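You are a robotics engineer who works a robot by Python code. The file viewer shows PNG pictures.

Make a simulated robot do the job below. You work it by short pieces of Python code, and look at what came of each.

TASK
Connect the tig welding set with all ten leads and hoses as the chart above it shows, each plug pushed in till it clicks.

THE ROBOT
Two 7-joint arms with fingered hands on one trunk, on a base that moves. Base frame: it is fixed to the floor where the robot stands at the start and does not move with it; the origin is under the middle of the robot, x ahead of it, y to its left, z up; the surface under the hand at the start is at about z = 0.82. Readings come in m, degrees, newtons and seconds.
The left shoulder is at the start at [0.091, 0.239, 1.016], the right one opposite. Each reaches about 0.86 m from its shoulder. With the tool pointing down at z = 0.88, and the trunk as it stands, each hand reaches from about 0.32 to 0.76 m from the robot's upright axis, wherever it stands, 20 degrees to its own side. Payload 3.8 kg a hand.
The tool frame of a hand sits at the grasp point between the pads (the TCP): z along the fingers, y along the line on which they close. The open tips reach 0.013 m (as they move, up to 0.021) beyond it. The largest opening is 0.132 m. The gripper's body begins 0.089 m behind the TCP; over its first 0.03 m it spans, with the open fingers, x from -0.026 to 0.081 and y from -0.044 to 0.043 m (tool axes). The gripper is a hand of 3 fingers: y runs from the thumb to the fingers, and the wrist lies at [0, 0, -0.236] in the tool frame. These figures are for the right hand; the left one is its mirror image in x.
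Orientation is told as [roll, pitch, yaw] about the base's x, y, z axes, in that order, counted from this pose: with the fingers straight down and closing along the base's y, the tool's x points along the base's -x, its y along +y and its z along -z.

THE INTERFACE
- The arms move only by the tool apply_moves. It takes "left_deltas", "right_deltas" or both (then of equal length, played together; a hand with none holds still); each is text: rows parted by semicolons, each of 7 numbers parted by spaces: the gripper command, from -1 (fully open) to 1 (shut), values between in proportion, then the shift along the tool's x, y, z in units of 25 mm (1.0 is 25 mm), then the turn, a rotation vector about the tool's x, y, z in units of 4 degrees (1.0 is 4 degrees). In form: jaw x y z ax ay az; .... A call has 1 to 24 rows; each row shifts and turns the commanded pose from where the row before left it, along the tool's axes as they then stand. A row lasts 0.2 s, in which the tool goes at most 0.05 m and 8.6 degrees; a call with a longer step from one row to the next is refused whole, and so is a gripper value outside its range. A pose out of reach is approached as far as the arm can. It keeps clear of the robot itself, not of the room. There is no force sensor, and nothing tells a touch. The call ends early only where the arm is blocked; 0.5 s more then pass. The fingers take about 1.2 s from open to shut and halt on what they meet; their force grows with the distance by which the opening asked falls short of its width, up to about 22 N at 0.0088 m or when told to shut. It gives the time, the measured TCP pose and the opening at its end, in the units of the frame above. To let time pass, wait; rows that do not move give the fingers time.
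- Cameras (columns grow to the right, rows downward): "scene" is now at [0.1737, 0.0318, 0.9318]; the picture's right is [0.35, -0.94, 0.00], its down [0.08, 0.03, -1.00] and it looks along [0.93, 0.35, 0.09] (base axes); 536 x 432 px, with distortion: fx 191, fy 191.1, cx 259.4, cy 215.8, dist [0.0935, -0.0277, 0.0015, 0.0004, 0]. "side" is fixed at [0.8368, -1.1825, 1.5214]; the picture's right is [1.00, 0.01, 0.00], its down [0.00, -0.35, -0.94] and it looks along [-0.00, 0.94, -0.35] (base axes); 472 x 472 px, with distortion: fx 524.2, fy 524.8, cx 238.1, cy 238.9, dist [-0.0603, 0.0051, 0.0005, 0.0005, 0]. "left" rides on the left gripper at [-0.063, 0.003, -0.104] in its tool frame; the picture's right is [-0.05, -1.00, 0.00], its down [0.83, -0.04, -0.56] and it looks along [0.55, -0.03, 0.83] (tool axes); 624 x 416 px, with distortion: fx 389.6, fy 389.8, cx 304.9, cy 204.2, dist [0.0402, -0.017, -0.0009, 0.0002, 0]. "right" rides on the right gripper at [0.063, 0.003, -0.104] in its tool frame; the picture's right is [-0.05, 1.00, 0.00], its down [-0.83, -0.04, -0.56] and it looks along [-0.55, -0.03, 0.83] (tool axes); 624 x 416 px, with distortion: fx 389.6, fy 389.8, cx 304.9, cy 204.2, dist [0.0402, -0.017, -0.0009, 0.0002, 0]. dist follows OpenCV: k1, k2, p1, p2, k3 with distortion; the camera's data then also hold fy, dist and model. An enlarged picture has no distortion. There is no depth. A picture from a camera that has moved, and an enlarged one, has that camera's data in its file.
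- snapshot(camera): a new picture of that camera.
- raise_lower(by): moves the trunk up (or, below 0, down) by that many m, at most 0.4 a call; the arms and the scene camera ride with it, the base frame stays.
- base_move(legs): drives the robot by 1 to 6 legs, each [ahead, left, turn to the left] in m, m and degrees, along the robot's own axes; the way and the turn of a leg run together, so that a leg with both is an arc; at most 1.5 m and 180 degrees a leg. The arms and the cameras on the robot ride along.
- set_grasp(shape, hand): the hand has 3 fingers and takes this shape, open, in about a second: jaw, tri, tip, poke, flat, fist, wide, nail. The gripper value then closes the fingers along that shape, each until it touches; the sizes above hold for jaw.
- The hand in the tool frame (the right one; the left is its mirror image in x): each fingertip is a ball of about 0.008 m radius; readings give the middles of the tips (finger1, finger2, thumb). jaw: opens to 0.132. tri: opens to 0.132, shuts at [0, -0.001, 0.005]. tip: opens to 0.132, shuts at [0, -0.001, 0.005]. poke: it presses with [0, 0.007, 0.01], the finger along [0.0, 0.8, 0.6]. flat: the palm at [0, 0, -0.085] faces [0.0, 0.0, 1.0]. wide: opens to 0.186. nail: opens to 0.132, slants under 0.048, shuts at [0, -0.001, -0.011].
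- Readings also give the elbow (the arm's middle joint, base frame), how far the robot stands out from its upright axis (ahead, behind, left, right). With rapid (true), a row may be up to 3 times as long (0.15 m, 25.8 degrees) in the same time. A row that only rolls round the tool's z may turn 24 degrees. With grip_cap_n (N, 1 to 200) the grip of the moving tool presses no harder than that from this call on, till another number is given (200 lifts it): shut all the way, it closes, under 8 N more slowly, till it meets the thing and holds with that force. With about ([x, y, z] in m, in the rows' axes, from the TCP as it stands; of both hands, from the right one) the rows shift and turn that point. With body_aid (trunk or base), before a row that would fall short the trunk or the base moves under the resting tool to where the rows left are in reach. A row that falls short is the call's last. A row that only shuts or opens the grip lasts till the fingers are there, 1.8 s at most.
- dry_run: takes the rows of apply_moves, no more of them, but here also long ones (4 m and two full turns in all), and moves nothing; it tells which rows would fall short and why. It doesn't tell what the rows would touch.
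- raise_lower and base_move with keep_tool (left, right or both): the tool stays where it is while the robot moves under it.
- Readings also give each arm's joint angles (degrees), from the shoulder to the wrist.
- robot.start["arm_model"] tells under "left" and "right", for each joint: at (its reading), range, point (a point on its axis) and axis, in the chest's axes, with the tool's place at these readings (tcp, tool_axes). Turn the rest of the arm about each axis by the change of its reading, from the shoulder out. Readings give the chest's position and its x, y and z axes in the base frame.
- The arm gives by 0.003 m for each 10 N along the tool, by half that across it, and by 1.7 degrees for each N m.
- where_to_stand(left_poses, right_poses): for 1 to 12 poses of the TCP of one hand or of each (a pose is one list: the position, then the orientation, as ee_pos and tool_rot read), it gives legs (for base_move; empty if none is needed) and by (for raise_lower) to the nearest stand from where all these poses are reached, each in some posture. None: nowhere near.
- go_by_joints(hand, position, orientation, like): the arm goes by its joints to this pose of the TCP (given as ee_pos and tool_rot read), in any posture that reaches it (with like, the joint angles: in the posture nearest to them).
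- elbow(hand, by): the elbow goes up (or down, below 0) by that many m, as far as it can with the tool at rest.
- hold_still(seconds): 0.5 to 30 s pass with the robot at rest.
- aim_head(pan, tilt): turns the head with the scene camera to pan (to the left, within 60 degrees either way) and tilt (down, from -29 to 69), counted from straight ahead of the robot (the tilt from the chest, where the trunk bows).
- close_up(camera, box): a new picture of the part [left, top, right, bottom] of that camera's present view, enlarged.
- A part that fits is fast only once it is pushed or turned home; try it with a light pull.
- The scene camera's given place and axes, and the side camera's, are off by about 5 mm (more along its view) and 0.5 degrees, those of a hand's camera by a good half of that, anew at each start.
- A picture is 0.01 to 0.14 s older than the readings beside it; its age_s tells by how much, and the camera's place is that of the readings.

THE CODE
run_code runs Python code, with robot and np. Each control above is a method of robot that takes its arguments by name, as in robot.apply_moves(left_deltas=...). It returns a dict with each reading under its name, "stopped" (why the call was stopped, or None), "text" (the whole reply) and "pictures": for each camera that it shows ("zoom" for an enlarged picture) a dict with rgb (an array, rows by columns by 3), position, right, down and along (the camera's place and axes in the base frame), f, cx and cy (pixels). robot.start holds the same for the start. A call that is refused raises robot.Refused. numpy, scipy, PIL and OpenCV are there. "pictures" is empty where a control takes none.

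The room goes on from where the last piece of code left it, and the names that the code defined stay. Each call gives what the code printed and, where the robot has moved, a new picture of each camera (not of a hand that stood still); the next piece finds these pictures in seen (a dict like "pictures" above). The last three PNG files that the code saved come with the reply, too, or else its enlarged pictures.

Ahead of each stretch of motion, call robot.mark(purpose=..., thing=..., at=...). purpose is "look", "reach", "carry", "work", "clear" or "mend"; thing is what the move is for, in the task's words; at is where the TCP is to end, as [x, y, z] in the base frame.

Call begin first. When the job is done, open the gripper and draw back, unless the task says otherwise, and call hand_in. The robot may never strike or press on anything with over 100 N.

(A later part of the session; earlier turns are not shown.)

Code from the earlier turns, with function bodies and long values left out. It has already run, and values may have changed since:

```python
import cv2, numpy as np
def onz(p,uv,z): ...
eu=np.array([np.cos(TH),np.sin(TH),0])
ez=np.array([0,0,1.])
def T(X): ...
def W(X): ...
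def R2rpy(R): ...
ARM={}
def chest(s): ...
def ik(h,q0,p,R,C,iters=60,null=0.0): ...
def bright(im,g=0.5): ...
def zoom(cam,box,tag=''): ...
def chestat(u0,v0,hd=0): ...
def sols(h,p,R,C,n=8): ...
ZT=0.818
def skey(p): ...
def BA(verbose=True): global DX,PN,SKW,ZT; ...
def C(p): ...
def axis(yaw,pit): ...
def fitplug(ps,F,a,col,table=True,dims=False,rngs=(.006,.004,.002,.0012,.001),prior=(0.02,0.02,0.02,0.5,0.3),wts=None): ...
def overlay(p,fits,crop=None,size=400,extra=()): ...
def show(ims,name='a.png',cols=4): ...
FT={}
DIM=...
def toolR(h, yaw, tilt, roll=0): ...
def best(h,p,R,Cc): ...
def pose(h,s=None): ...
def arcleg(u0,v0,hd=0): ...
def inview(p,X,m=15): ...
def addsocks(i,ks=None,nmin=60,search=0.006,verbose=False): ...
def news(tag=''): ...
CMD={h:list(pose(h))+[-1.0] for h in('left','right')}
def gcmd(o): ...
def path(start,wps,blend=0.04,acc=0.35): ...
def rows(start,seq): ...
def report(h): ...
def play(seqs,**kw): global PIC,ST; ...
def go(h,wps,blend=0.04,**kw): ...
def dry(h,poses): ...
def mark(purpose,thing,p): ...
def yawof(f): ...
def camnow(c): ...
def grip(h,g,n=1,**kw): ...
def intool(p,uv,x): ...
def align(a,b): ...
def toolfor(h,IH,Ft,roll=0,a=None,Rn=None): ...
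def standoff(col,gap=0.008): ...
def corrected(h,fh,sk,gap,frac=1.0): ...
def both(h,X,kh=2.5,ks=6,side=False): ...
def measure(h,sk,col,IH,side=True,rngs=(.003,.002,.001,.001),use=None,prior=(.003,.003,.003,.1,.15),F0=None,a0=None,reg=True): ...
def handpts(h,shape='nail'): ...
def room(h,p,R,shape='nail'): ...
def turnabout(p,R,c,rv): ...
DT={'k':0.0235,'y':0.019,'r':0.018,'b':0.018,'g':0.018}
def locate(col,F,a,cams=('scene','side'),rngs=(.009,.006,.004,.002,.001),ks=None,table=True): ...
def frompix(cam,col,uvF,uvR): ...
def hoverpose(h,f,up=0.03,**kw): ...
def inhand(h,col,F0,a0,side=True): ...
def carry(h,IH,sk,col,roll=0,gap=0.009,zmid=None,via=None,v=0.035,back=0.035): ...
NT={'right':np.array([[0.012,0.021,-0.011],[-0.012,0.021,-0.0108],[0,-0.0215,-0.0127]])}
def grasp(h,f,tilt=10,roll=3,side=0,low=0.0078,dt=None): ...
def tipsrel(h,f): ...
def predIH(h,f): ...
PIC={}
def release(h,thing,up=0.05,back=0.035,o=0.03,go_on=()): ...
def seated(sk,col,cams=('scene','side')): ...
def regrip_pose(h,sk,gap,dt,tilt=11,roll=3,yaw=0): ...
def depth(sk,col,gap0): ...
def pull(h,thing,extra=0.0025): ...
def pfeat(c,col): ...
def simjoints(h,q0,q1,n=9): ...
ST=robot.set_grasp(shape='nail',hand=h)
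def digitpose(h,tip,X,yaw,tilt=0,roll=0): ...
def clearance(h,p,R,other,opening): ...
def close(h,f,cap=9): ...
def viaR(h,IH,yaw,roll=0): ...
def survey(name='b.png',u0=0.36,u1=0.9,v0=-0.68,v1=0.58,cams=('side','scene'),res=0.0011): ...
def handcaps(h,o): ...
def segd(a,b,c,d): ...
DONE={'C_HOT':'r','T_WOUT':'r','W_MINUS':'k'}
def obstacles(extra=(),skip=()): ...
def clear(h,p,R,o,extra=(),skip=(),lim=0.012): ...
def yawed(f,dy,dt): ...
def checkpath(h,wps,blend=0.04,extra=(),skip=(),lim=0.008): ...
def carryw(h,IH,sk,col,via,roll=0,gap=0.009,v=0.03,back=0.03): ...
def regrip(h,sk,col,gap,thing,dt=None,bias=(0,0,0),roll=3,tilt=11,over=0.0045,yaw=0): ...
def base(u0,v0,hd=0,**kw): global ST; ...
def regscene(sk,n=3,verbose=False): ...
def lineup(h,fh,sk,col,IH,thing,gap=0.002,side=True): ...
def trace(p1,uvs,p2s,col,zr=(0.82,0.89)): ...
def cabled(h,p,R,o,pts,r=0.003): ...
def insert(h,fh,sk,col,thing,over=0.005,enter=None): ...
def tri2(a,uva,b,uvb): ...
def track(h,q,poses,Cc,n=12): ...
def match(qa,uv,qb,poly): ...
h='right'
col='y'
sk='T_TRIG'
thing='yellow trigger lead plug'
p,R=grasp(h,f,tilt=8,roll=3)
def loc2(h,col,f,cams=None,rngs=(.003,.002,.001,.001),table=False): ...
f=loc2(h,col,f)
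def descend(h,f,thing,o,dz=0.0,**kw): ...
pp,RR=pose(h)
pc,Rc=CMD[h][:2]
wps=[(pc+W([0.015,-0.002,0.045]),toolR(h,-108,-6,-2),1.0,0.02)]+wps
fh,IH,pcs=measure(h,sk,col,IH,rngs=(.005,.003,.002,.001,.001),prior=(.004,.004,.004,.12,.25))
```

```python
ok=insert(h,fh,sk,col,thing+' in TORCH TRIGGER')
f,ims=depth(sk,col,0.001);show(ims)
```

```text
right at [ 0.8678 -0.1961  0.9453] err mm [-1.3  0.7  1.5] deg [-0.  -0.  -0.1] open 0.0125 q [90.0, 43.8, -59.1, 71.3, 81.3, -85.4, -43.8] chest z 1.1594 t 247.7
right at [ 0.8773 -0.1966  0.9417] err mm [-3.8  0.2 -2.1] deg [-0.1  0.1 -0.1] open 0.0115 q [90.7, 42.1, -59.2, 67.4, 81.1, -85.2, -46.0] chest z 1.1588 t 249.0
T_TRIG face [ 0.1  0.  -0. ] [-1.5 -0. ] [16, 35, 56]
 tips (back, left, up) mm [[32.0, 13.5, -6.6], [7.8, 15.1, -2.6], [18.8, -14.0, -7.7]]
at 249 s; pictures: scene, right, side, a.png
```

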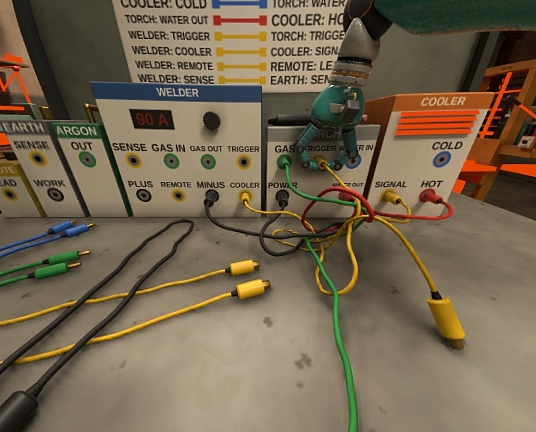

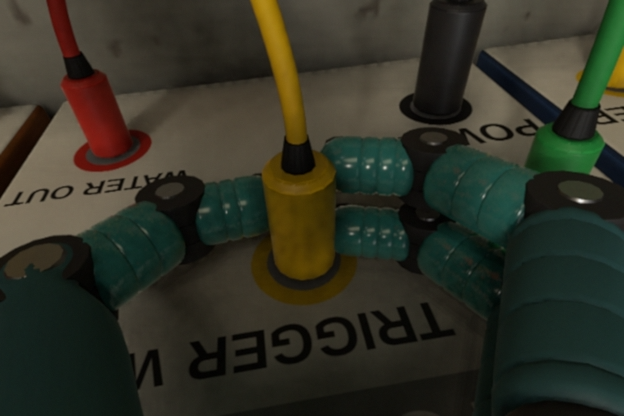

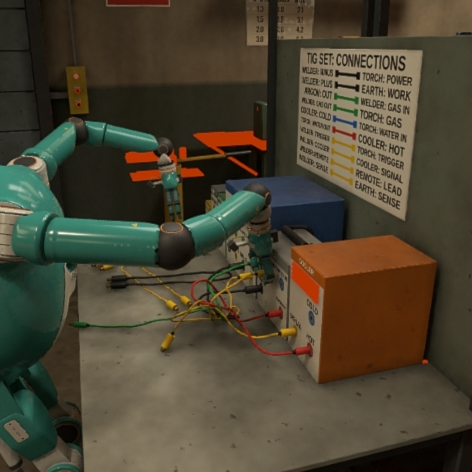

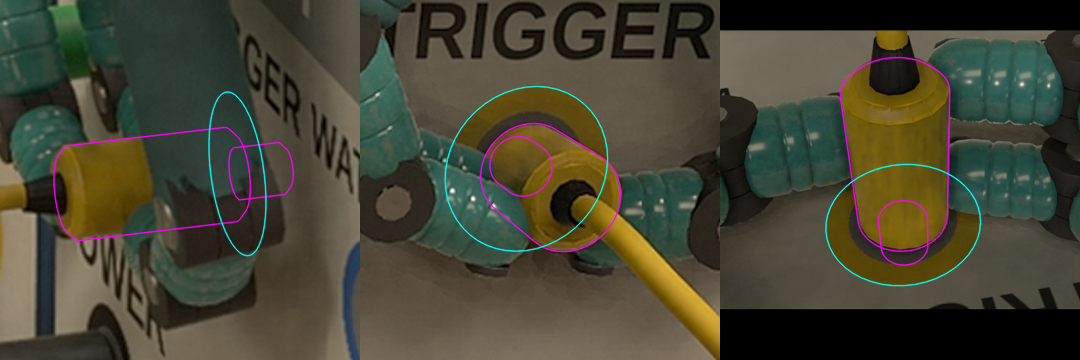

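```python
pull(h,thing+' in TORCH TRIGGER')
f,ims=depth(sk,col,0.001)
q=zoom('scene',[370,260,536,394]);q2=zoom('side',[135,295,215,375])
q3=zoom('scene',[240,150,420,295]);q4=zoom('side',[160,260,270,370])
show([bright(x['rgb'],0.8) for x in (q,q2)],'a.png');show([bright(cv2.resize(x['rgb'],None,fx=1.5,fy=1.5,interpolation=cv2.INTER_CUBIC),0.7) for x in (q3,q4)],'b.png')
```

```text
right at [ 0.8776 -0.1967  0.9437] err mm [ 3.8  0.1 -0.1] deg [-0.  -0.1 -0.2] open 0.0111 q [90.4, 42.7, -59.0, 68.7, 81.0, -85.2, -45.2] chest z 1.1594 t 249.9
T_TRIG face [0.5 0.  0. ] [-0.6 -1.5] [17, 35, 54]
 tips (back, left, up) mm [[31.9, 13.8, -6.1], [7.9, 15.0, -1.7], [20.4, -12.8, -6.8]]
at 250 s; pictures: scene, side, a.png, b.png
```

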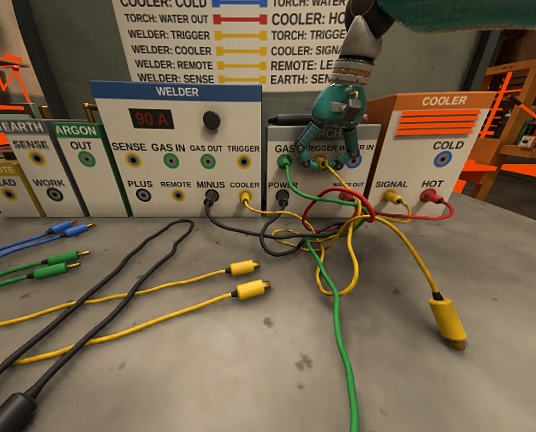

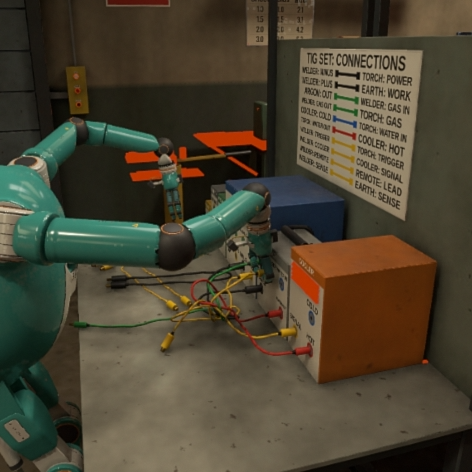

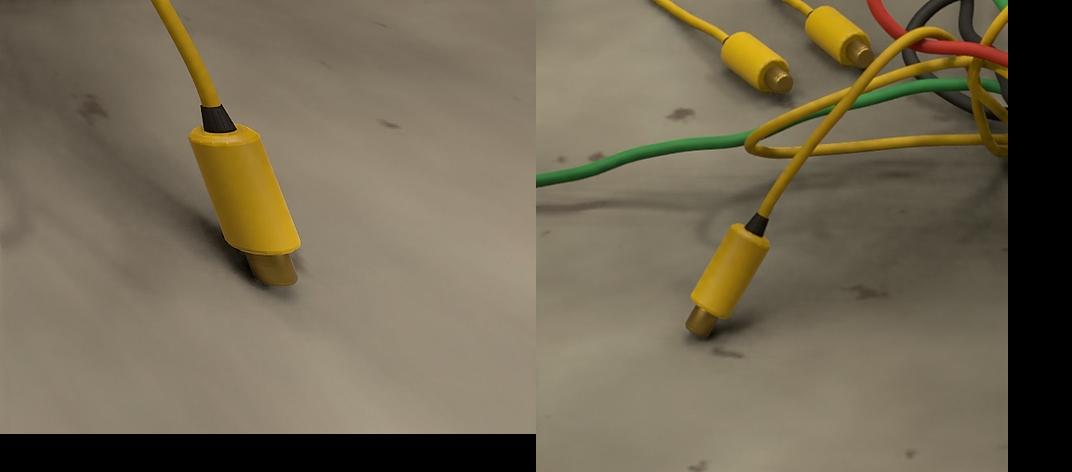

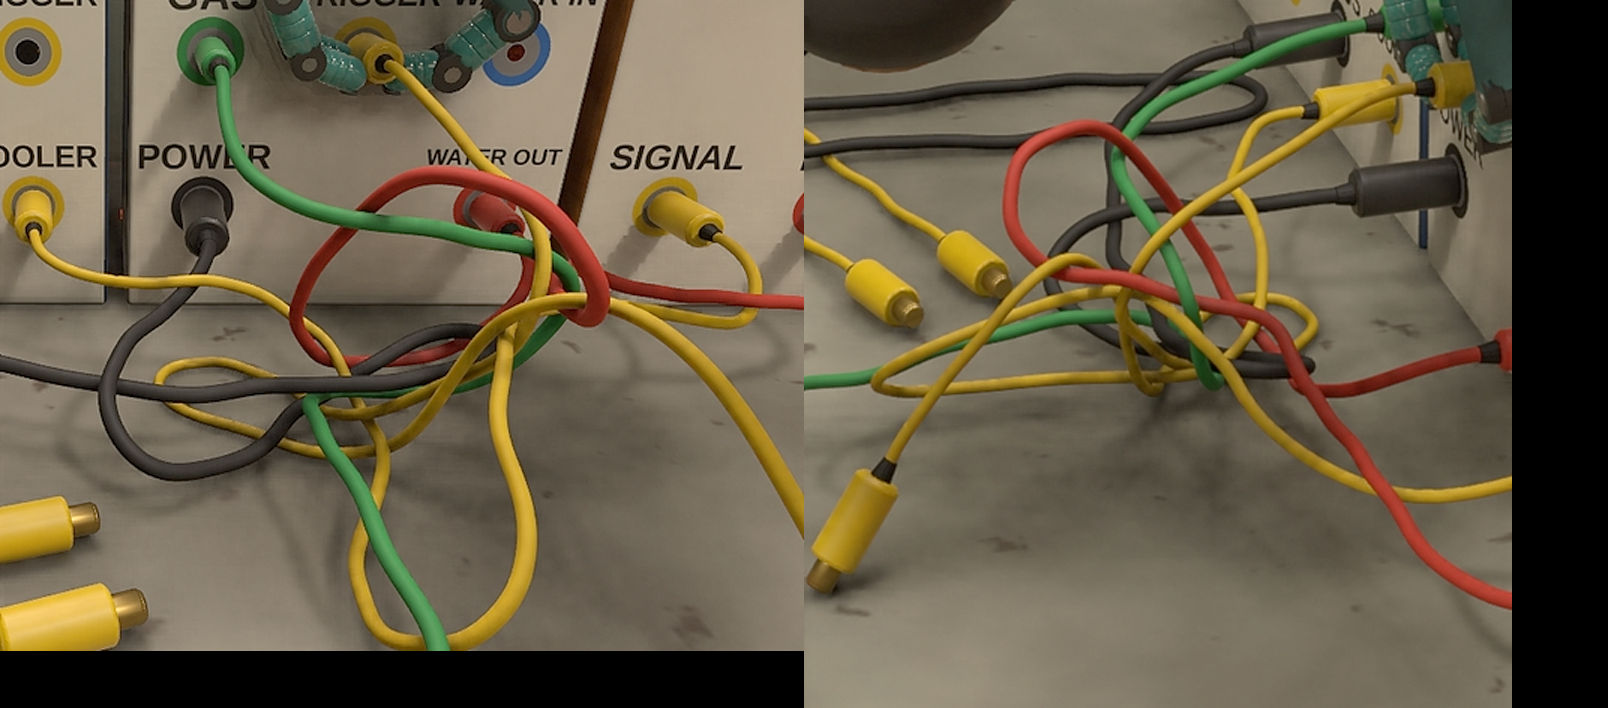

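```python
DONE[sk]=col
qs,qd=C(q),C(q2)
Rp,e=tri2(qs,(219,130),qd,(756-536,232));Tp,e2=tri2(qs,(277,280),qd,(699-536,331));a=(Tp-Rp)/np.linalg.norm(Tp-Rp)
fA=fitplug([qs,qd],Rp+a*0.036,a,'y',table=False,rngs=(.003,.002,.001,.001),prior=(.004,.004,.004,.15,.15))
print(T(Rp),T(Tp),e,e2,'face',T(fA['F']),np.degrees(fA['x'][3:5]),fA['n']);FT['YCa']=fA
show([overlay(x,[fA],size=400,crop=0.05) for x in (qs,qd)])
Cc=chest(ST)
for hh in('right','left'):
    for tl in (10,16,24):
        p,R=grasp(hh,fA,tilt=tl)
        s=sols(hh,p,R,Cc,10)
        print(hh,tl,T(p),T(p-R[:,2]*0.236),[(round(m),q_.round(0).astype(int).tolist()) for m,q_,_ in s[:3]])
```

```text
[ 0.6172 -0.265   0.8586] [ 0.5895 -0.2753  0.8224] 0.001254831896712886 0.0016938756233840012 face [ 0.5948 -0.2727  0.8306] [-159.9149  -51.0521] [102, 84]
right 10 [ 0.6144 -0.2663  0.8372] [ 0.4656 -0.3108  1.0149] []
right 16 [ 0.6135 -0.2667  0.8364] [ 0.4827 -0.3037  1.0293] []
right 24 [ 0.6122 -0.2672  0.8356] [ 0.5076 -0.2937  1.0455] [(0, [25, 50, -27, 144, 33, -96, 130]), (0, [25, 50, -27, 144, 33, -96, 130]), (0, [25, 50, -27, 144, 33, -96, 130])]
left 10 [ 0.6139 -0.2649  0.8372] [ 0.4715 -0.3269  1.0149] [(5, [114, -18, -99, 69, -112, 93, 44]), (5, [114, -18, -100, 69, 69, -92, -136])]
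left 16 [ 0.613  -0.2652  0.8364] [ 0.4891 -0.3213  1.0293] [(8, [115, -15, -98, 70, -107, 89, 42]), (8, [115, -15, -99, 70, 74, -88, -138]), (8, [115, -15, -99, 70, 74, -88, -138])]
left 24 [ 0.6116 -0.2657  0.8356] [ 0.5146 -0.3129  1.0455] [(11, [116, -12, -98, 71, 80, -82, -141])]
at 250 s; pictures: a.png
```

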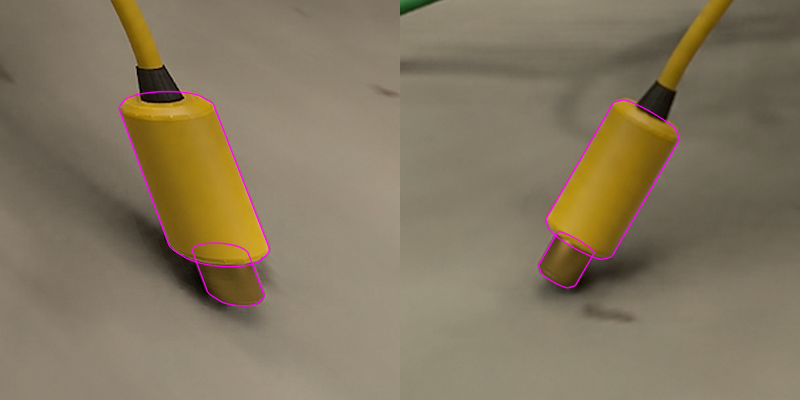

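```python
def relseq(h,up=0.05,back=0.035,o=0.03,go_on=()):
    pc,Rc=CMD[h][:2];g=gcmd(o);p0=pc+eu*0.002;zt=-Rc[:,2]
    wps=[(p0+zt*0.022,Rc,g,0.015),(p0+zt*up-eu*back,Rc,g,0.035)]+list(go_on)
    return [(p0,Rc,g)]*2+path((p0,Rc,g),wps)
pg,Rg=grasp('left',fA,tilt=14,roll=-8,dt=0.021)
print(T(pg-Rg[:,2]*0.236),best('left',pg,Rg,Cc))
g=gcmd(0.029)
lw=[(W([0.69,0.17,1.01]),toolR('left',-70,5,0),gcmd(0.06),0.045),(W([0.59,-0.13,0.97]),toolR('left',-135,-20,-5),gcmd(0.04),0.045),(pg-Rg[:,2]*0.075,Rg,g,0.035),(pg-Rg[:,2]*0.04,Rg,g,0.02)]
for x in track('left',ST['left_joint angles'],[pose('left')]+[w[:2] for w in lw]+[(pg,Rg)],Cc): print(x)
sr=relseq('right',up=0.055,o=0.034,go_on=[(W([0.76,-0.38,1.02]),toolR('right',-5,10,-5),gcmd(0.05),0.045),(W([0.65,-0.61,0.96]),toolR('right',-15,8,0),gcmd(0.06),0.045)])
sl=path(CMD['left'],lw,0.06)
print(len(sr),len(sl))
for x in track('right',ST['right_joint angles'],[pose('right'),sr[10][:2],sr[-1][:2]],Cc): print(x)
```

```text
[ 0.4716 -0.2909  1.0236] (12, 81, -11)
(array([ 107.,   81.,  -83.,  113.,  107.,  -80., -106.]), np.float64(0.0), array([0.49, 0.41, 1.26]))
(array([ 131.,   21.,  -93.,  110.,   96.,  -81., -111.]), np.float64(0.0), array([0.58, 0.09, 1.31]))
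(array([ 129.,  -12.,  -96.,   88.,   77.,  -85., -119.]), np.float64(0.0), array([ 0.53, -0.06,  1.23]))
(array([ 122.,  -12.,  -98.,   85.,   71.,  -85., -121.]), np.float64(0.0), array([ 0.54, -0.05,  1.2 ]))
(array([ 114.,  -11., -100.,   81.,   64.,  -85., -124.]), np.float64(0.0), array([ 0.55, -0.04,  1.16]))
17 24
(array([ 98.,  92., -79., 106., 100., -77., -47.]), np.float64(0.0), array([ 0.43, -0.59,  1.25]))
(array([ 72., 112., -70., 102., 103., -68., -66.]), np.float64(0.0), array([ 0.33, -0.62,  1.26]))
at 250 s; pictures: none, as the robot has not moved
```

```python
mark('reach','yellow trigger lead, second plug',pg)
play({'right':sr,'left':sl});PIC.clear()
h='left';sk='W_TRIG';col='y';thing='yellow trigger lead plug'
f=loc2(h,col,fA,rngs=(.006,.004,.002,.001,.001))
```

```text
right at [ 0.6498 -0.6093  0.962 ] err mm [-0.2  0.7  2. ] deg [ 0. -0. -0.] open 0.0583 q [56.9, 112.2, -55.4, 101.8, 104.6, -67.3, -65.6] chest z 1.1599 t 255.2
left at [ 0.5889 -0.2726  0.8685] err mm [-1.2 -1.8 -0.2] deg [0.  0.1 0.2] open 0.0287 q [129.1, -13.1, -102.4, 84.2, 77.9, -78.5, -119.2] chest z 1.1599 t 255.2
y face [ 0.5945 -0.2729  0.8308] yaw -159.0 pitch -51.8 [60, 43, 57]
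at 255 s; pictures: scene, right, left, side, a.png
```

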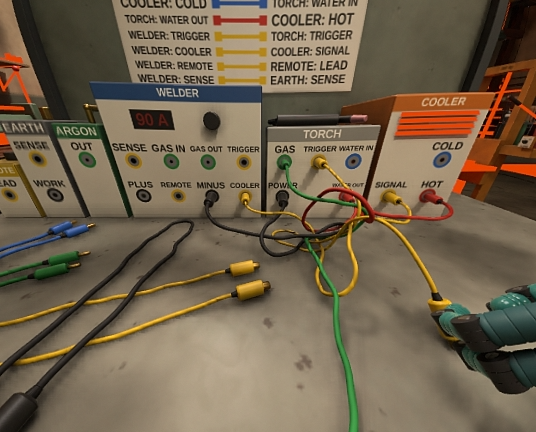

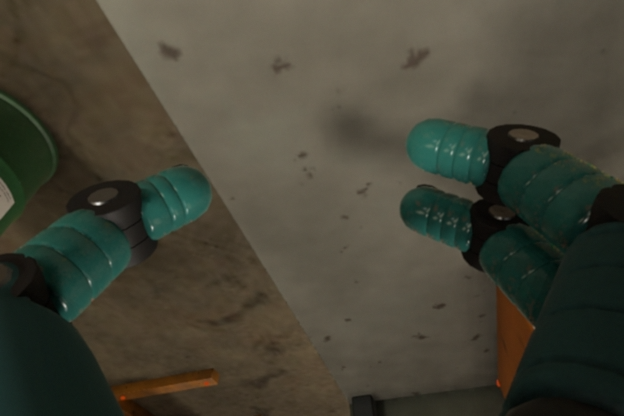

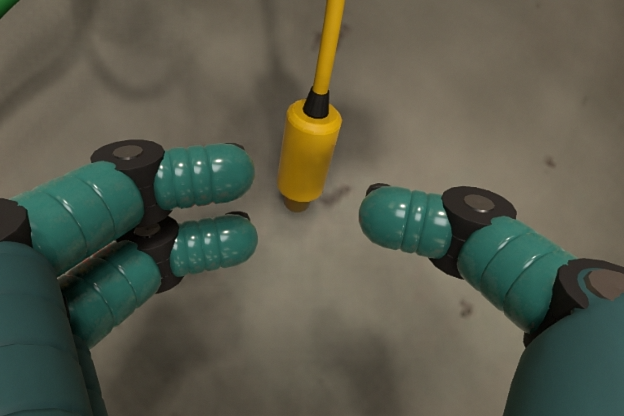

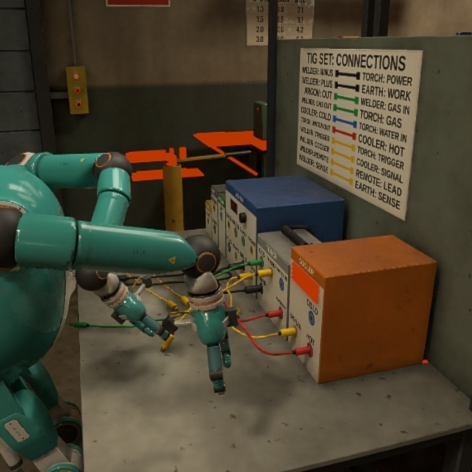

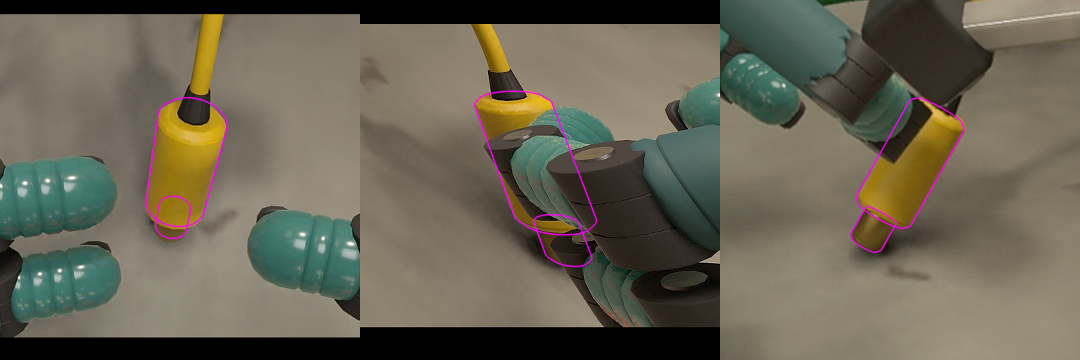

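```python
def approach(h,f,thing,o,deep=0.0,**kw):
    p,R=grasp(h,f,**kw);g=gcmd(o);mark('reach',thing,p)
    e=np.clip(pose(h)[0]-CMD[h][0],-0.002,0.002)*0.6;z=R[:,2]
    go(h,[(p-z*0.02-e,R,g,0.02),(p-e+z*deep,R,g,0.008)],blend=0.01);tipsrel(h,f);return p,R
approach(h,f,thing,0.029,deep=0.0,tilt=13,roll=-8,dt=0.021)
IH=close(h,f,cap=10);PIC.clear()
pp,RR=pose(h);fh,IH=inhand(h,col,pp+RR@IH[0],RR@IH[1])
```

```text
left at [ 0.6137 -0.2675  0.8381] err mm [-0.9 -2.   0.3] deg [-0.1 -0.2  0.1] open 0.0287 q [126.6, -15.4, -108.1, 79.7, 76.2, -75.7, -118.9] chest z 1.1588 t 256.2
 tips (back, left, up) mm [[29.4, -23.4, -4.7], [7.0, -19.9, 0.4], [23.2, 23.4, 2.8]]
left at [ 0.6141 -0.2664  0.8383] err mm [-0.5 -0.9  0.5] deg [-0.2 -0.3  0.1] open 0.0154 q [126.6, -15.2, -108.1, 80.1, 76.1, -75.7, -118.7] chest z 1.1588 t 257.3
 tips (back, left, up) mm [[30.5, -14.9, -5.3], [7.0, -15.0, 1.0], [23.7, 18.8, 1.6]]
in tool [ 0.0206  0.0002 -0.0071] [0.9746 0.0435 0.2198] [-152.6  -51.4] [61, 15, 45]
 tips (back, left, up) mm [[31.5, -14.2, -6.5], [8.0, -16.5, -0.4], [22.3, 18.2, 3.3]]
at 257 s; pictures: scene, left, side, a.png
```

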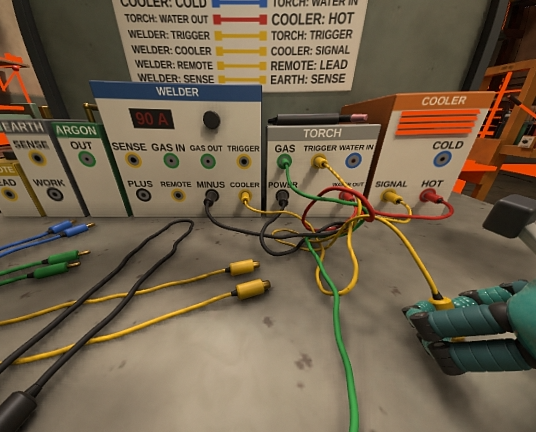

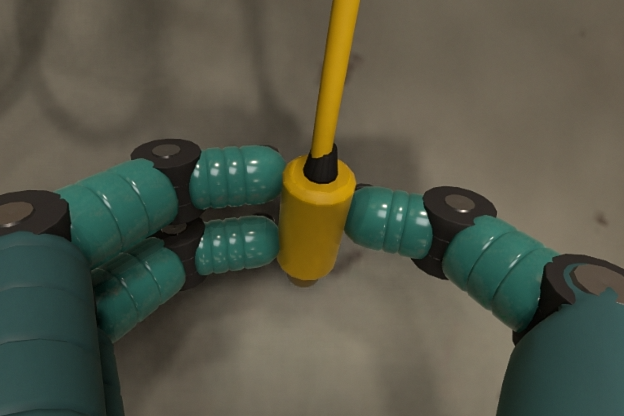

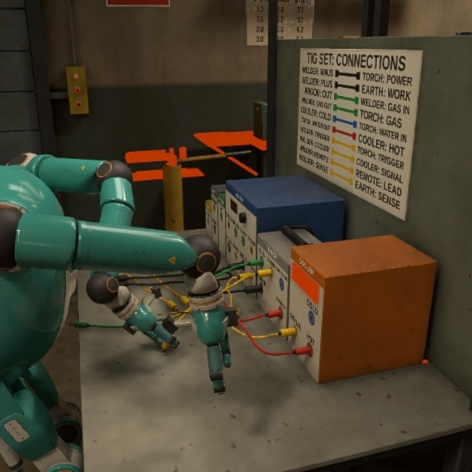

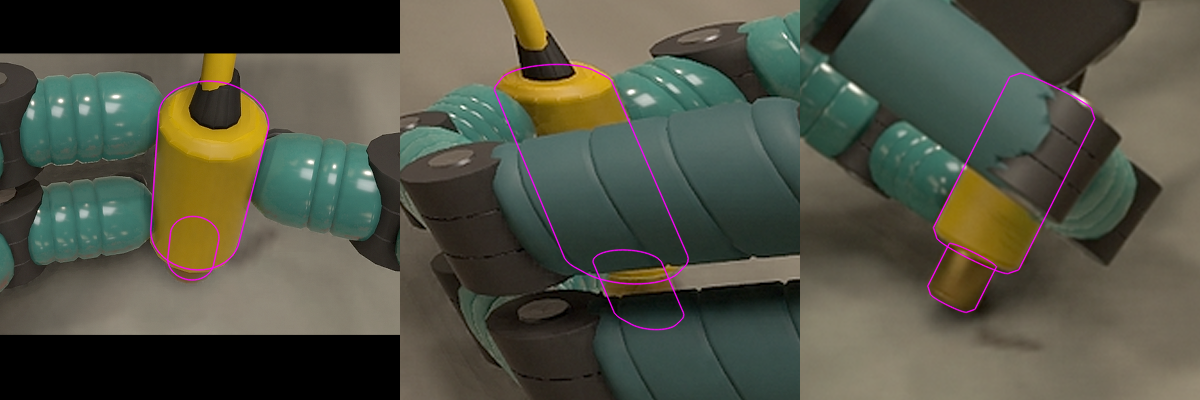

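```python
wps=[(W([0.625,-0.275,0.885]),toolR(h,-145,-22,-5),1.0,0.02),(W([0.675,-0.285,0.94]),toolR(h,-100,2,0),1.0,0.03),(W([0.745,-0.245,0.995]),toolR(h,-40,20,0),1.0,0.03),(W([0.79,-0.13,0.995]),toolR(h,5,22,-8),1.0,0.028)]+carryw(h,IH,sk,col,via=[],roll=-14,gap=0.009,v=0.025,back=0.02)
checkpath(h,wps);dry(h,wps)
for x in track(h,ST['left_joint angles'],[pose(h)]+[w[:2] for w in wps],chest(ST)): print(x)
```

```text
path clearance {}
every row is in reach
left fingertips at the last pose, as now bent (base frame): [[0.821, 0.199, 0.952], [0.844, 0.204, 0.957], [0.822, 0.23, 0.964]]
(array([ 121.,   -7.,  -94.,   71.,   87.,  -81., -130.]), np.float64(0.0), array([ 0.56, -0.03,  1.21]))
(array([ 117.,   -0.,  -84.,   53.,  104.,  -81., -114.]), np.float64(0.1), array([0.58, 0.  , 1.2 ]))
(array([115.,  17., -79.,  75.,  87., -72., -46.]), np.float64(0.0), array([0.61, 0.1 , 1.23]))
(array([123.,  21., -94.,  76.,  91., -81.,  -7.]), np.float64(0.0), array([0.6 , 0.11, 1.27]))
(array([116.,  26., -97.,  67.,  92., -82., -26.]), np.float64(0.0), array([0.62, 0.15, 1.24]))
(array([114.,  24., -96.,  59.,  92., -82., -30.]), np.float64(0.0), array([0.62, 0.13, 1.23]))
at 257 s; pictures: scene, side
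```

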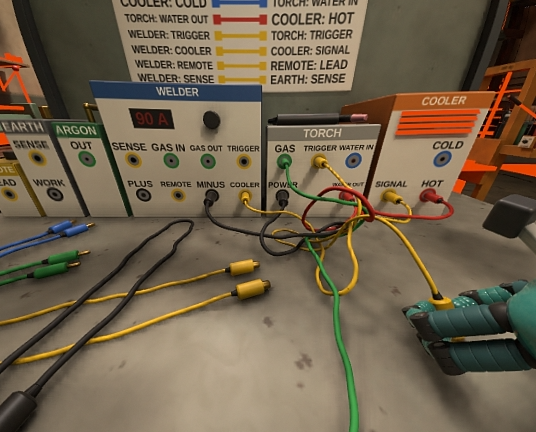

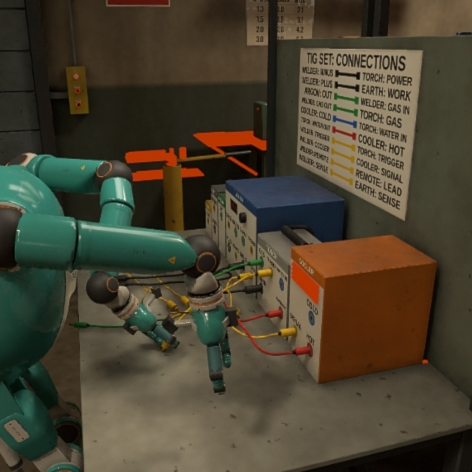

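```python
mark('carry',thing+' to WELDER TRIGGER',wps[-1][0])
go(h,wps);PIC.clear()
fh,IH,pcs=measure(h,sk,col,IH,rngs=(.005,.003,.002,.001,.001),prior=(.004,.004,.004,.12,.25));tipsrel(h,fh)
```

```text
left at [ 0.8563 -0.0355  0.9474] err mm [-1.  -2.1 -1.1] deg [-0.   0.1  0.3] open 0.0135 q [118.6, 23.2, -103.9, 59.8, 99.4, -78.1, -30.2] chest z 1.1572 t 264.5
 left shift [0.7 0.3 1.4] n109 r[16.9  11.88]; scene shift [-0.1  0.1 -0.4] n69 r[16.28 11.42]; side shift [-0.1  0.1  0.3] n120 r[16.39 11.2 ];
tip-socket [-10.5   0.6  -0.6] face [-20.9   0.   -0.5] yaw,pitch [ 3.3 -0.3] [59, 52, 9] sd [0.4 0.2 0.2] [0.4 0.4]
in tool [ 0.0202 -0.002  -0.0073] [ 0.9718 -0.0073  0.2359] was [ 0.0206  0.0002 -0.0071] [0.9746 0.0435 0.2198]
 tips (back, left, up) mm [[32.2, -14.2, -7.1], [9.2, -15.7, -1.8], [20.5, 15.0, 3.8]]
at 265 s; pictures: scene, left, side, a.png
```

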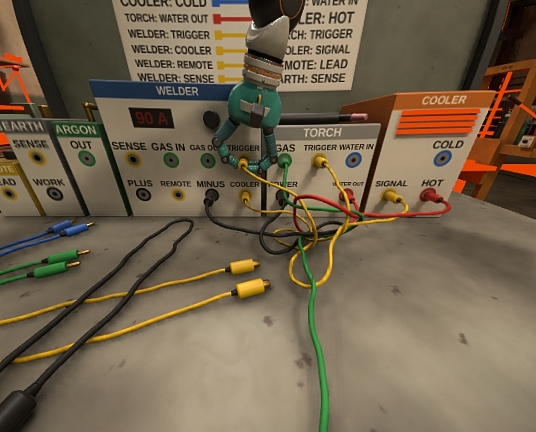

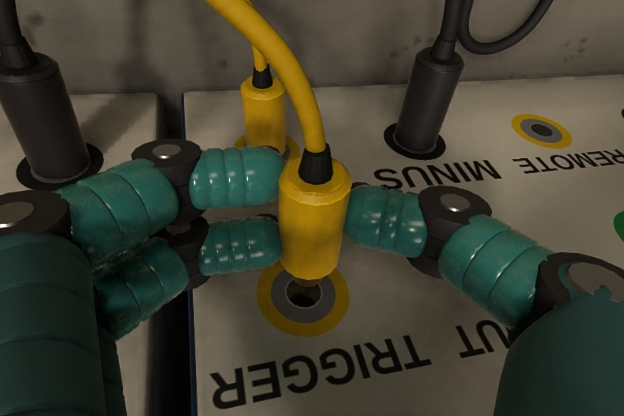

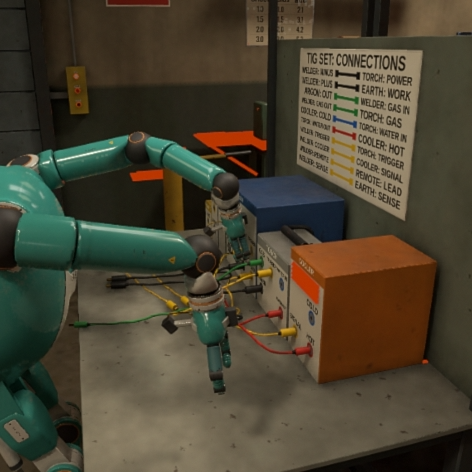

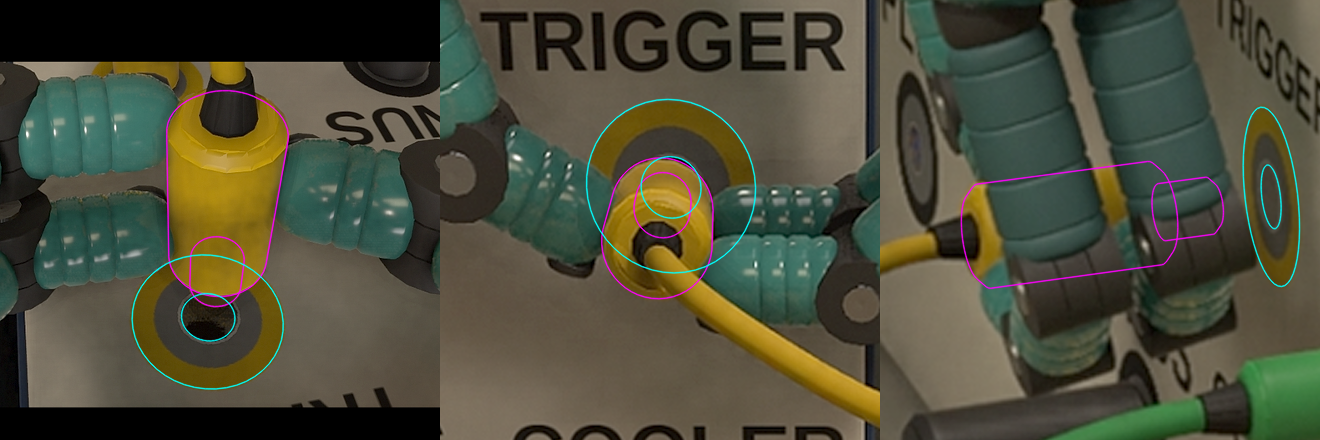

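```python
def homeclear(h,fh,sk,col):
    p2,R2=corrected(h,fh,sk,0.0025);c=clear(h,p2+eu*(0.0025+DIM[col]['Lp']),R2,2*DIM[col]['r']-0.003,lim=0.02);print(c);return c
c=homeclear(h,fh,sk,col)
if c.get('knob',(99,))[0]>6:
    ok=insert(h,fh,sk,col,thing+' in WELDER TRIGGER')
    f,ims=depth(sk,col,0.001);show(ims)
```

```text
{'panel': (-0.3, 'f_dist'), 'knob': (15.7, 't_prox')}
left at [ 0.8686 -0.0339  0.9491] err mm [-2.7 -1.6  0.2] deg [-0.   0.2 -0.1] open 0.0135 q [117.7, 22.5, -103.3, 56.7, 98.5, -77.4, -35.8] chest z 1.1572 t 266.1
left at [ 0.8783 -0.0345  0.9476] err mm [-4.9 -2.2 -1.3] deg [-0.1  0.3 -0.2] open 0.0128 q [116.7, 20.3, -104.2, 51.6, 99.8, -77.1, -39.0] chest z 1.1599 t 267.3
W_TRIG face [ 0.2 -0.   0. ] [2.9 0.5] [4, 46, 53]
 tips (back, left, up) mm [[32.2, -12.4, -7.0], [9.3, -15.1, -2.0], [19.2, 15.1, 3.8]]
at 267 s; pictures: scene, left, side, a.png
```

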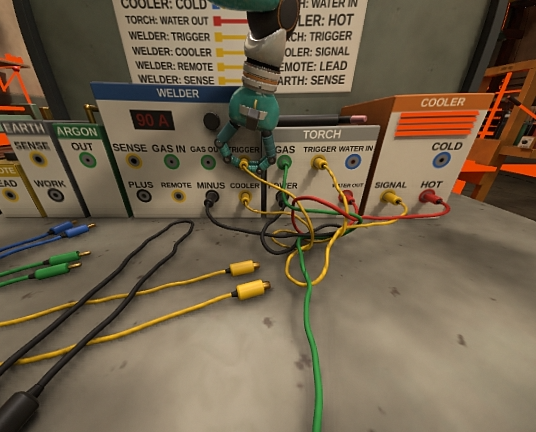

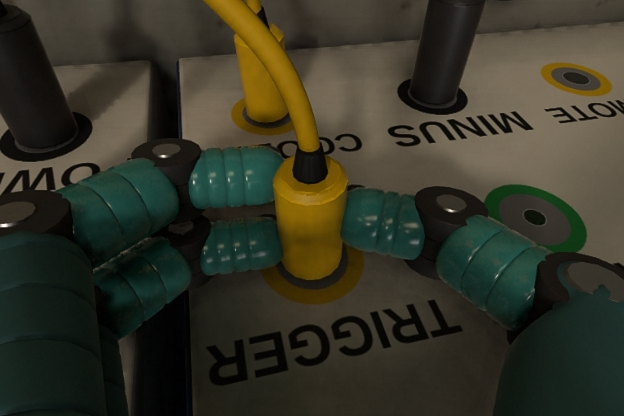

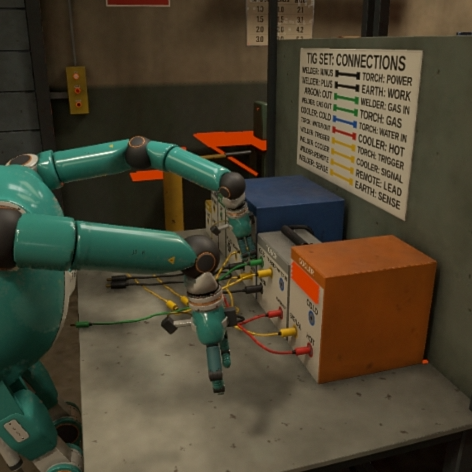

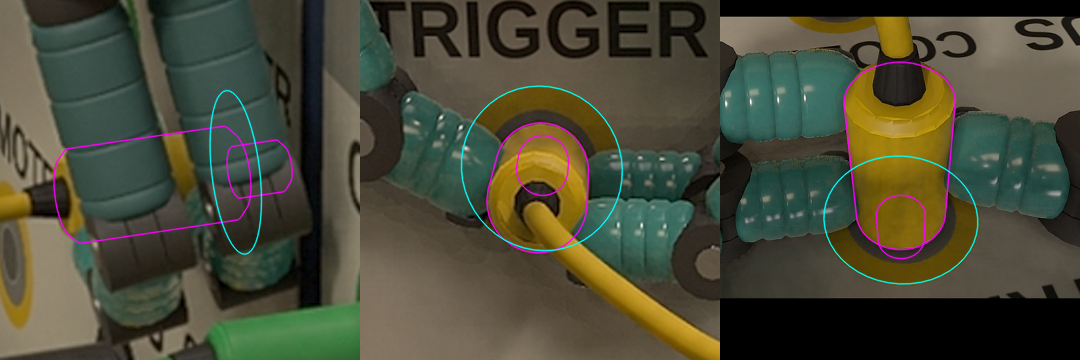

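```python
pull(h,thing+' in WELDER TRIGGER')
f,ims=depth(sk,col,0.001)
q2=zoom('side',[55,285,135,365]);q=zoom('scene',[230,290,400,427])
show(ims);show([bright(x['rgb'],0.8) for x in (q,q2)],'b.png')
```

```text
left at [ 0.8782 -0.0339  0.9477] err mm [ 3.4 -1.6 -1.2] deg [ 0.   0.1 -0.1] open 0.0125 q [117.1, 21.2, -104.1, 53.6, 99.3, -76.8, -37.6] chest z 1.1602 t 268.2
W_TRIG face [ 0.7 -0.   0. ] [2.5 0.5] [4, 44, 51]
 tips (back, left, up) mm [[32.7, -12.1, -6.9], [9.8, -14.6, -1.9], [20.0, 15.5, 3.9]]
at 268 s; pictures: scene, side, a.png, b.png
```

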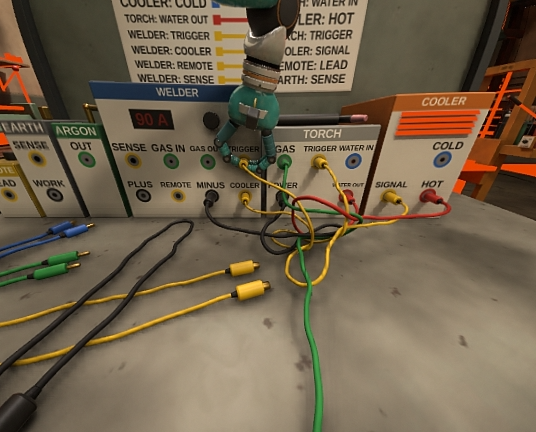

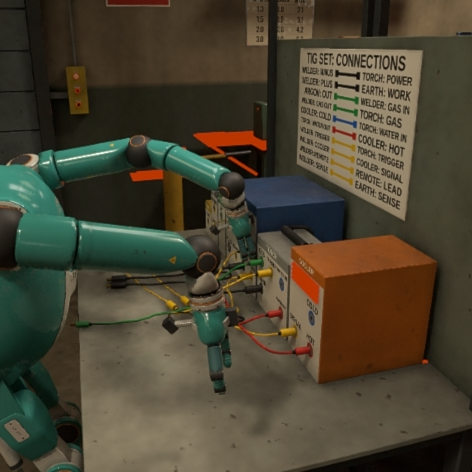

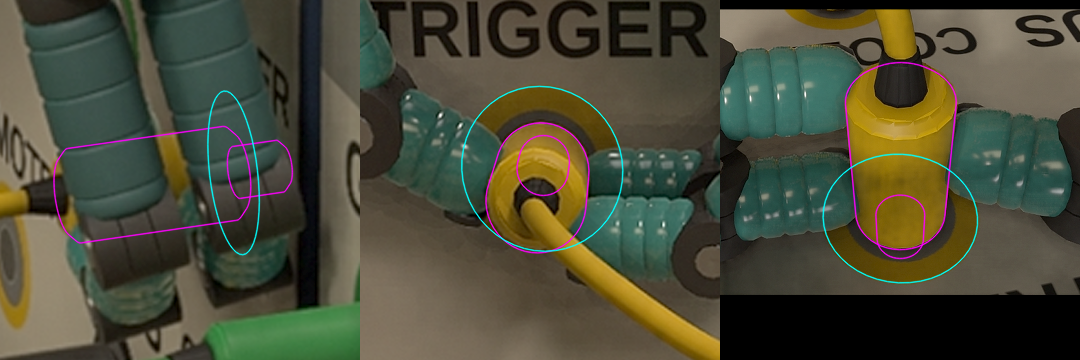

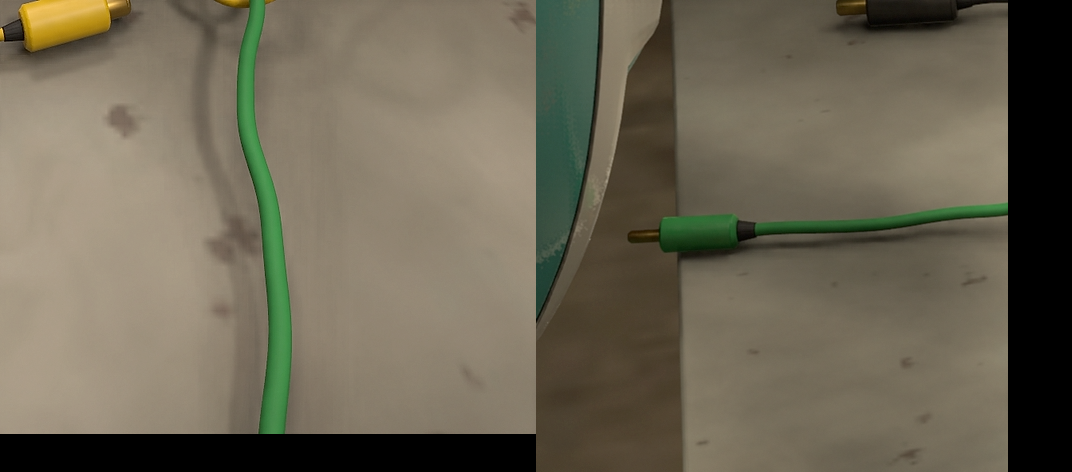

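```python
DONE[sk]=col
qd=C(q2);z=ZT+0.008
F=onz(qd,(661-536,235),z);Rr=onz(qd,(738-536,231),z);a=(F-Rr)/np.linalg.norm(F-Rr);print(T(F),T(Rr))
fG=fitplug([qd],F,axis(np.radians(-178),0),'g',rngs=(.003,.002,.001,.001));print(T(fG['F']),yawof(fG),fG['n']);show([overlay(qd,[fG])])
print('scene cam',T(camnow('scene')['position']))
for hh in('left','right'):
  for tl in (16,20,24,28):
    row=[]
    for rl in (-30,-20,-10,0,10,20,30):
        R=toolR(hh,0,tl,rl);mid=(NT[hh][:2].mean(0)+NT[hh][2])/2;p=SKW['W_GASOUT']-eu*(DT['g']+0.001)-R@mid
        c=clear(hh,p,R,0.022,lim=0.03);c.pop('panel',None)
        row.append(min([(v[0],k) for k,v in c.items()]+[(30,'')]))
    print(hh,tl,row)
for tl in (20,):
  pg,Rg=grasp('left',fG,tilt=tl);pi,Ri=regrip_pose('left','W_GASOUT',0,0.02,tilt=22,roll=0)
  r=robot.where_to_stand(left_poses=[[*pg,*R2rpy(Rg)],[*(pg+ez*0.05),*R2rpy(Rg)],[*pi,*R2rpy(Ri)]]);print(r['text'])
  for u0,v0 in ((0.249,-0.072),(0.2,-0.072),(0.17,-0.072),(0.17,0.0),(0.2,0.03),(0.15,-0.072)):
    print(u0,v0,[(round(m),q_.round(0).astype(int).tolist()) for m,q_,_ in sols('left',pg,Rg,chestat(u0,v0),12) if q_[4]>0][:1],best('left',pi,Ri,chestat(u0,v0)))
```

```text
[ 0.389  -0.09    0.8275] [ 0.4227 -0.0967  0.8275]
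[ 0.389  -0.0896  0.8275] 170.39035168183992 [84]
scene cam [ 0.4513 -0.0699  1.0365]
left 16 [(-2.5, 'knob'), (-3.9, 'knob'), (-4.1, 'knob'), (-3.6, 'knob'), (-7.0, 'knob'), (-7.5, 'knob'), (-6.2, 'knob')]
left 20 [(-0.7, 'W_TRIG'), (1.8, 'knob'), (1.7, 'knob'), (2.1, 'knob'), (-2.1, 'knob'), (-3.7, 'knob'), (-3.8, 'knob')]
left 24 [(-0.7, 'W_TRIG'), (7.6, 'W_TRIG'), (7.6, 'knob'), (7.3, 'knob'), (2.7, 'knob'), (0.2, 'knob'), (-1.0, 'knob')]
left 28 [(-0.7, 'W_TRIG'), (7.5, 'W_TRIG'), (13.4, 'knob'), (12.2, 'knob'), (7.3, 'knob'), (4.0, 'knob'), (1.7, 'knob')]
right 16 [(-5.7, 'knob'), (-3.9, 'knob'), (-4.1, 'knob'), (-3.6, 'knob'), (-0.5, 'knob'), (3.6, 'knob'), (2.9, 'knob')]
right 20 [(-3.4, 'W_TRIG'), (-1.2, 'W_TRIG'), (1.7, 'knob'), (2.1, 'knob'), (4.6, 'knob'), (7.8, 'knob'), (6.2, 'knob')]
right 24 [(-2.7, 'W_TRIG'), (-1.1, 'W_TRIG'), (6.7, 'W_TRIG'), (7.8, 'knob'), (9.9, 'knob'), (11.9, 'knob'), (9.4, 'knob')]
right 28 [(-1.7, 'W_TRIG'), (-0.7, 'W_TRIG'), (6.5, 'W_TRIG'), (13.5, 'knob'), (15.2, 'knob'), (15.8, 'knob'), (12.5, 'knob')]
legs: [[0.0, -0.15, 0.0]]
by: 0.0
0.249 -0.072 [] (39, 83, 46)
0.2 -0.072 [(2, [88, 23, -84, 114, 92, -84, -170])] (37, 66, 39)
0.17 -0.072 [(16, [133, 11, -126, 109, 142, -37, 156])] (40, 53, 33)
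0.17 0.0 [(14, [131, 3, -120, 96, 145, -45, 158])] (38, 42, 24)
0.2 0.03 [(11, [133, -2, -118, 94, 148, -44, 161])] (37, 52, 23)
0.15 -0.072 [(17, [130, 13, -125, 106, 140, -41, 155])] (40, 42, 30)
at 268 s; pictures: scene, side, a.png
```

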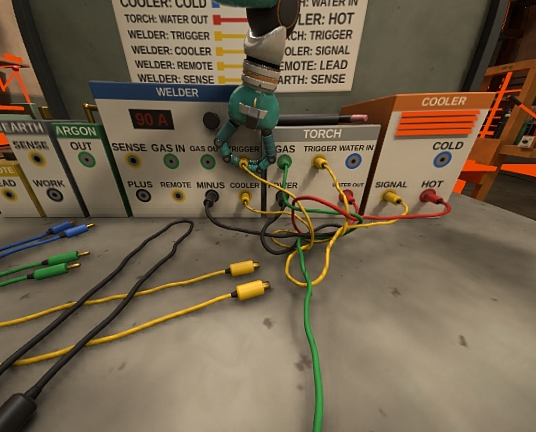

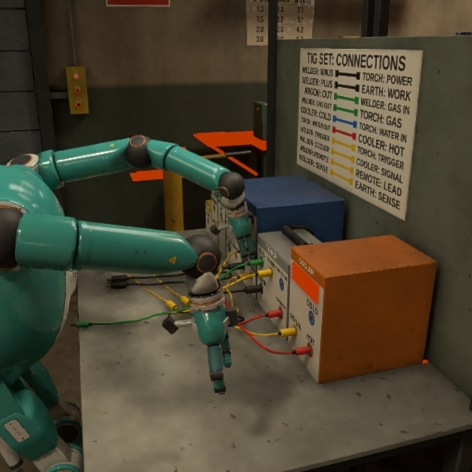

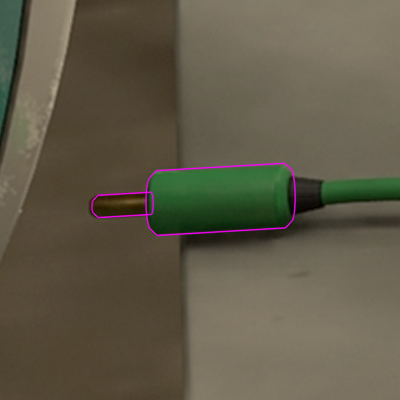

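```python
for rl in (50,60,70,80,90):
    R=toolR('left',0,10,rl);mid=(NT['left'][:2].mean(0)+NT['left'][2])/2;p=SKW['W_GASOUT']-eu*(DT['g']+0.001)-R@mid
    print(rl,clear('left',p,R,0.014,lim=0.03),clear('left',p,R,0.027,lim=0.03).get('knob'),[(round(m),q_.round(0).astype(int).tolist()) for m,q_,_ in sols('left',p,R,chestat(0.22,0.07),8)][:2])
fG2=dict(fG,a=axis(np.radians(172),0))
for u0,v0 in ((0.249,0.05),(0.249,0.1),(0.22,0.05),(0.22,0.1),(0.19,0.05),(0.19,0.0),(0.15,0.0),(0.249,0.14)):
  for rl in (3,-6):
    Cx=chestat(u0,v0);pg,Rg=grasp('left',fG2,tilt=11,roll=rl)
    bestq=None
    for q0 in ([100,0,-90,90,95,-75,-160],[85,0,-80,90,90,-85,-160],[115,0,-100,90,100,-65,-160]):
        q_,e,pts=ik('left',q0,pg,Rg,Cx,null=0.3);rg=ARM['left']['rng'];m=min((q_-rg[:,0]).min(),(rg[:,1]-q_).min())
        if e<1e-3 and(bestq is None or m>bestq[0]): bestq=(m,q_,pts)
    if bestq:
        head=W([u0+0.16,v0,1.05]);pts=bestq[2]
        print(u0,v0,rl,round(bestq[0]),bestq[1].round(0),'elbow',T(pts[3]).round(2),'wrist',T(pts[5]).round(2),'head dist',round(min(segd(pts[3],pts[5],head,head+1e-6),segd(pg,pts[5],head,head+1e-6)),3))
    else: print(u0,v0,rl,None)
```

```text
50 {'knob': (-0.4, 'f_prox'), 'panel': (-0.2, 'f_mid')} (-4.8, 'f_prox') [(54, [101, 37, -93, 56, -30, 42, 106]), (54, [85, 33, -55, 56, 109, -56, -59])]
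60 {'knob': (7.7, 'f_prox'), 'panel': (-0.2, 'f_mid')} (3.6, 'f_prox') [(53, [81, 33, -54, 55, -60, 52, 111]), (53, [78, 30, -44, 55, 109, -56, -66])]
70 {'knob': (16.4, 'f_mid'), 'panel': (-0.2, 'f_mid'), 'W_MINUS': (28.4, 't_mid')} (11.1, 'f_mid') [(51, [94, 38, -95, 53, 6, 43, 76]), (46, [70, 23, -25, 52, 103, -62, -72])]
80 {'knob': (21.9, 'f_mid'), 'panel': (-0.2, 'f_mid'), 'W_MINUS': (24.1, 't_mid')} (15.9, 'f_mid') [(46, [90, 35, -93, 48, 16, 49, 66]), (46, [86, 35, -82, 48, 3, 48, 72])]
90 {'knob': (25.7, 'f_mid'), 'panel': (-0.2, 'f_mid'), 'W_MINUS': (18.3, 't_mid'), 'W_MINUS_cable': (26.0, 't_mid')} (20.1, 'f_mid') [(38, [80, 30, -72, 40, 3, 56, 68]), (38, [68, 18, -19, 40, -57, 64, 88])]
0.249 0.05 3 16 [ 102.   -1.  -90.  101.   91.  -75. -156.] elbow [0.59 0.15 1.12] wrist [ 0.45 -0.11  1.05] head dist 0.116
0.249 0.05 -6 18 [ 108.    4.  -95.  109.   89.  -59. -154.] elbow [0.6  0.16 1.16] wrist [ 0.45 -0.08  1.05] head dist 0.109
0.249 0.1 3 11 [ 102.   -9.  -87.   89.   92.  -78. -161.] elbow [0.57 0.16 1.11] wrist [ 0.45 -0.11  1.05] head dist 0.126
0.249 0.1 -6 13 [ 104.   -3.  -90.   97.   90.  -65. -159.] elbow [0.58 0.18 1.13] wrist [ 0.45 -0.08  1.05] head dist 0.125
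0.22 0.05 3 11 [ 101.    1.  -89.   99.   91.  -77. -161.] elbow [0.56 0.16 1.12] wrist [ 0.45 -0.11  1.05] head dist 0.13
0.22 0.05 -6 12 [ 105.    7.  -93.  106.   90.  -63. -160.] elbow [0.58 0.18 1.15] wrist [ 0.45 -0.08  1.05] head dist 0.124
0.22 0.1 3 6 [ 101.   -7.  -86.   86.   92.  -79. -166.] elbow [0.54 0.17 1.11] wrist [ 0.45 -0.11  1.05] head dist 0.137
0.22 0.1 -6 8 [ 102.   -1.  -89.   94.   91.  -68. -164.] elbow [0.56 0.19 1.13] wrist [ 0.45 -0.08  1.05] head dist 0.138
0.19 0.05 3 6 [  99.    3.  -88.   95.   91.  -79. -166.] elbow [0.54 0.17 1.11] wrist [ 0.45 -0.11  1.05] head dist 0.146
0.19 0.05 -6 6 [ 102.    9.  -91.  102.   91.  -66. -166.] elbow [0.55 0.2  1.14] wrist [ 0.45 -0.08  1.05] head dist 0.142
0.19 0.0 3 8 [ 100.   11.  -91.  106.   91.  -75. -164.] elbow [0.55 0.16 1.13] wrist [ 0.45 -0.11  1.05] head dist 0.134
0.19 0.0 -6 8 [ 105.   17.  -96.  112.   90.  -60. -164.] elbow [0.56 0.18 1.16] wrist [ 0.45 -0.08  1.05] head dist 0.126
0.15 0.0 3 1 [  98.   13.  -88.  101.   91.  -78. -171.] elbow [0.52 0.17 1.12] wrist [ 0.45 -0.11  1.05] head dist 0.162
0.15 0.0 -6 None
0.249 0.14 3 6 [ 103.  -15.  -86.   77.   93.  -79. -166.] elbow [0.54 0.17 1.11] wrist [ 0.45 -0.11  1.05] head dist 0.125
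0.249 0.14 -6 9 [ 103.   -9.  -88.   87.   91.  -68. -163.] elbow [0.56 0.19 1.12] wrist [ 0.45 -0.08  1.05] head dist 0.131
at 268 s; pictures: none, as the robot has not moved
```

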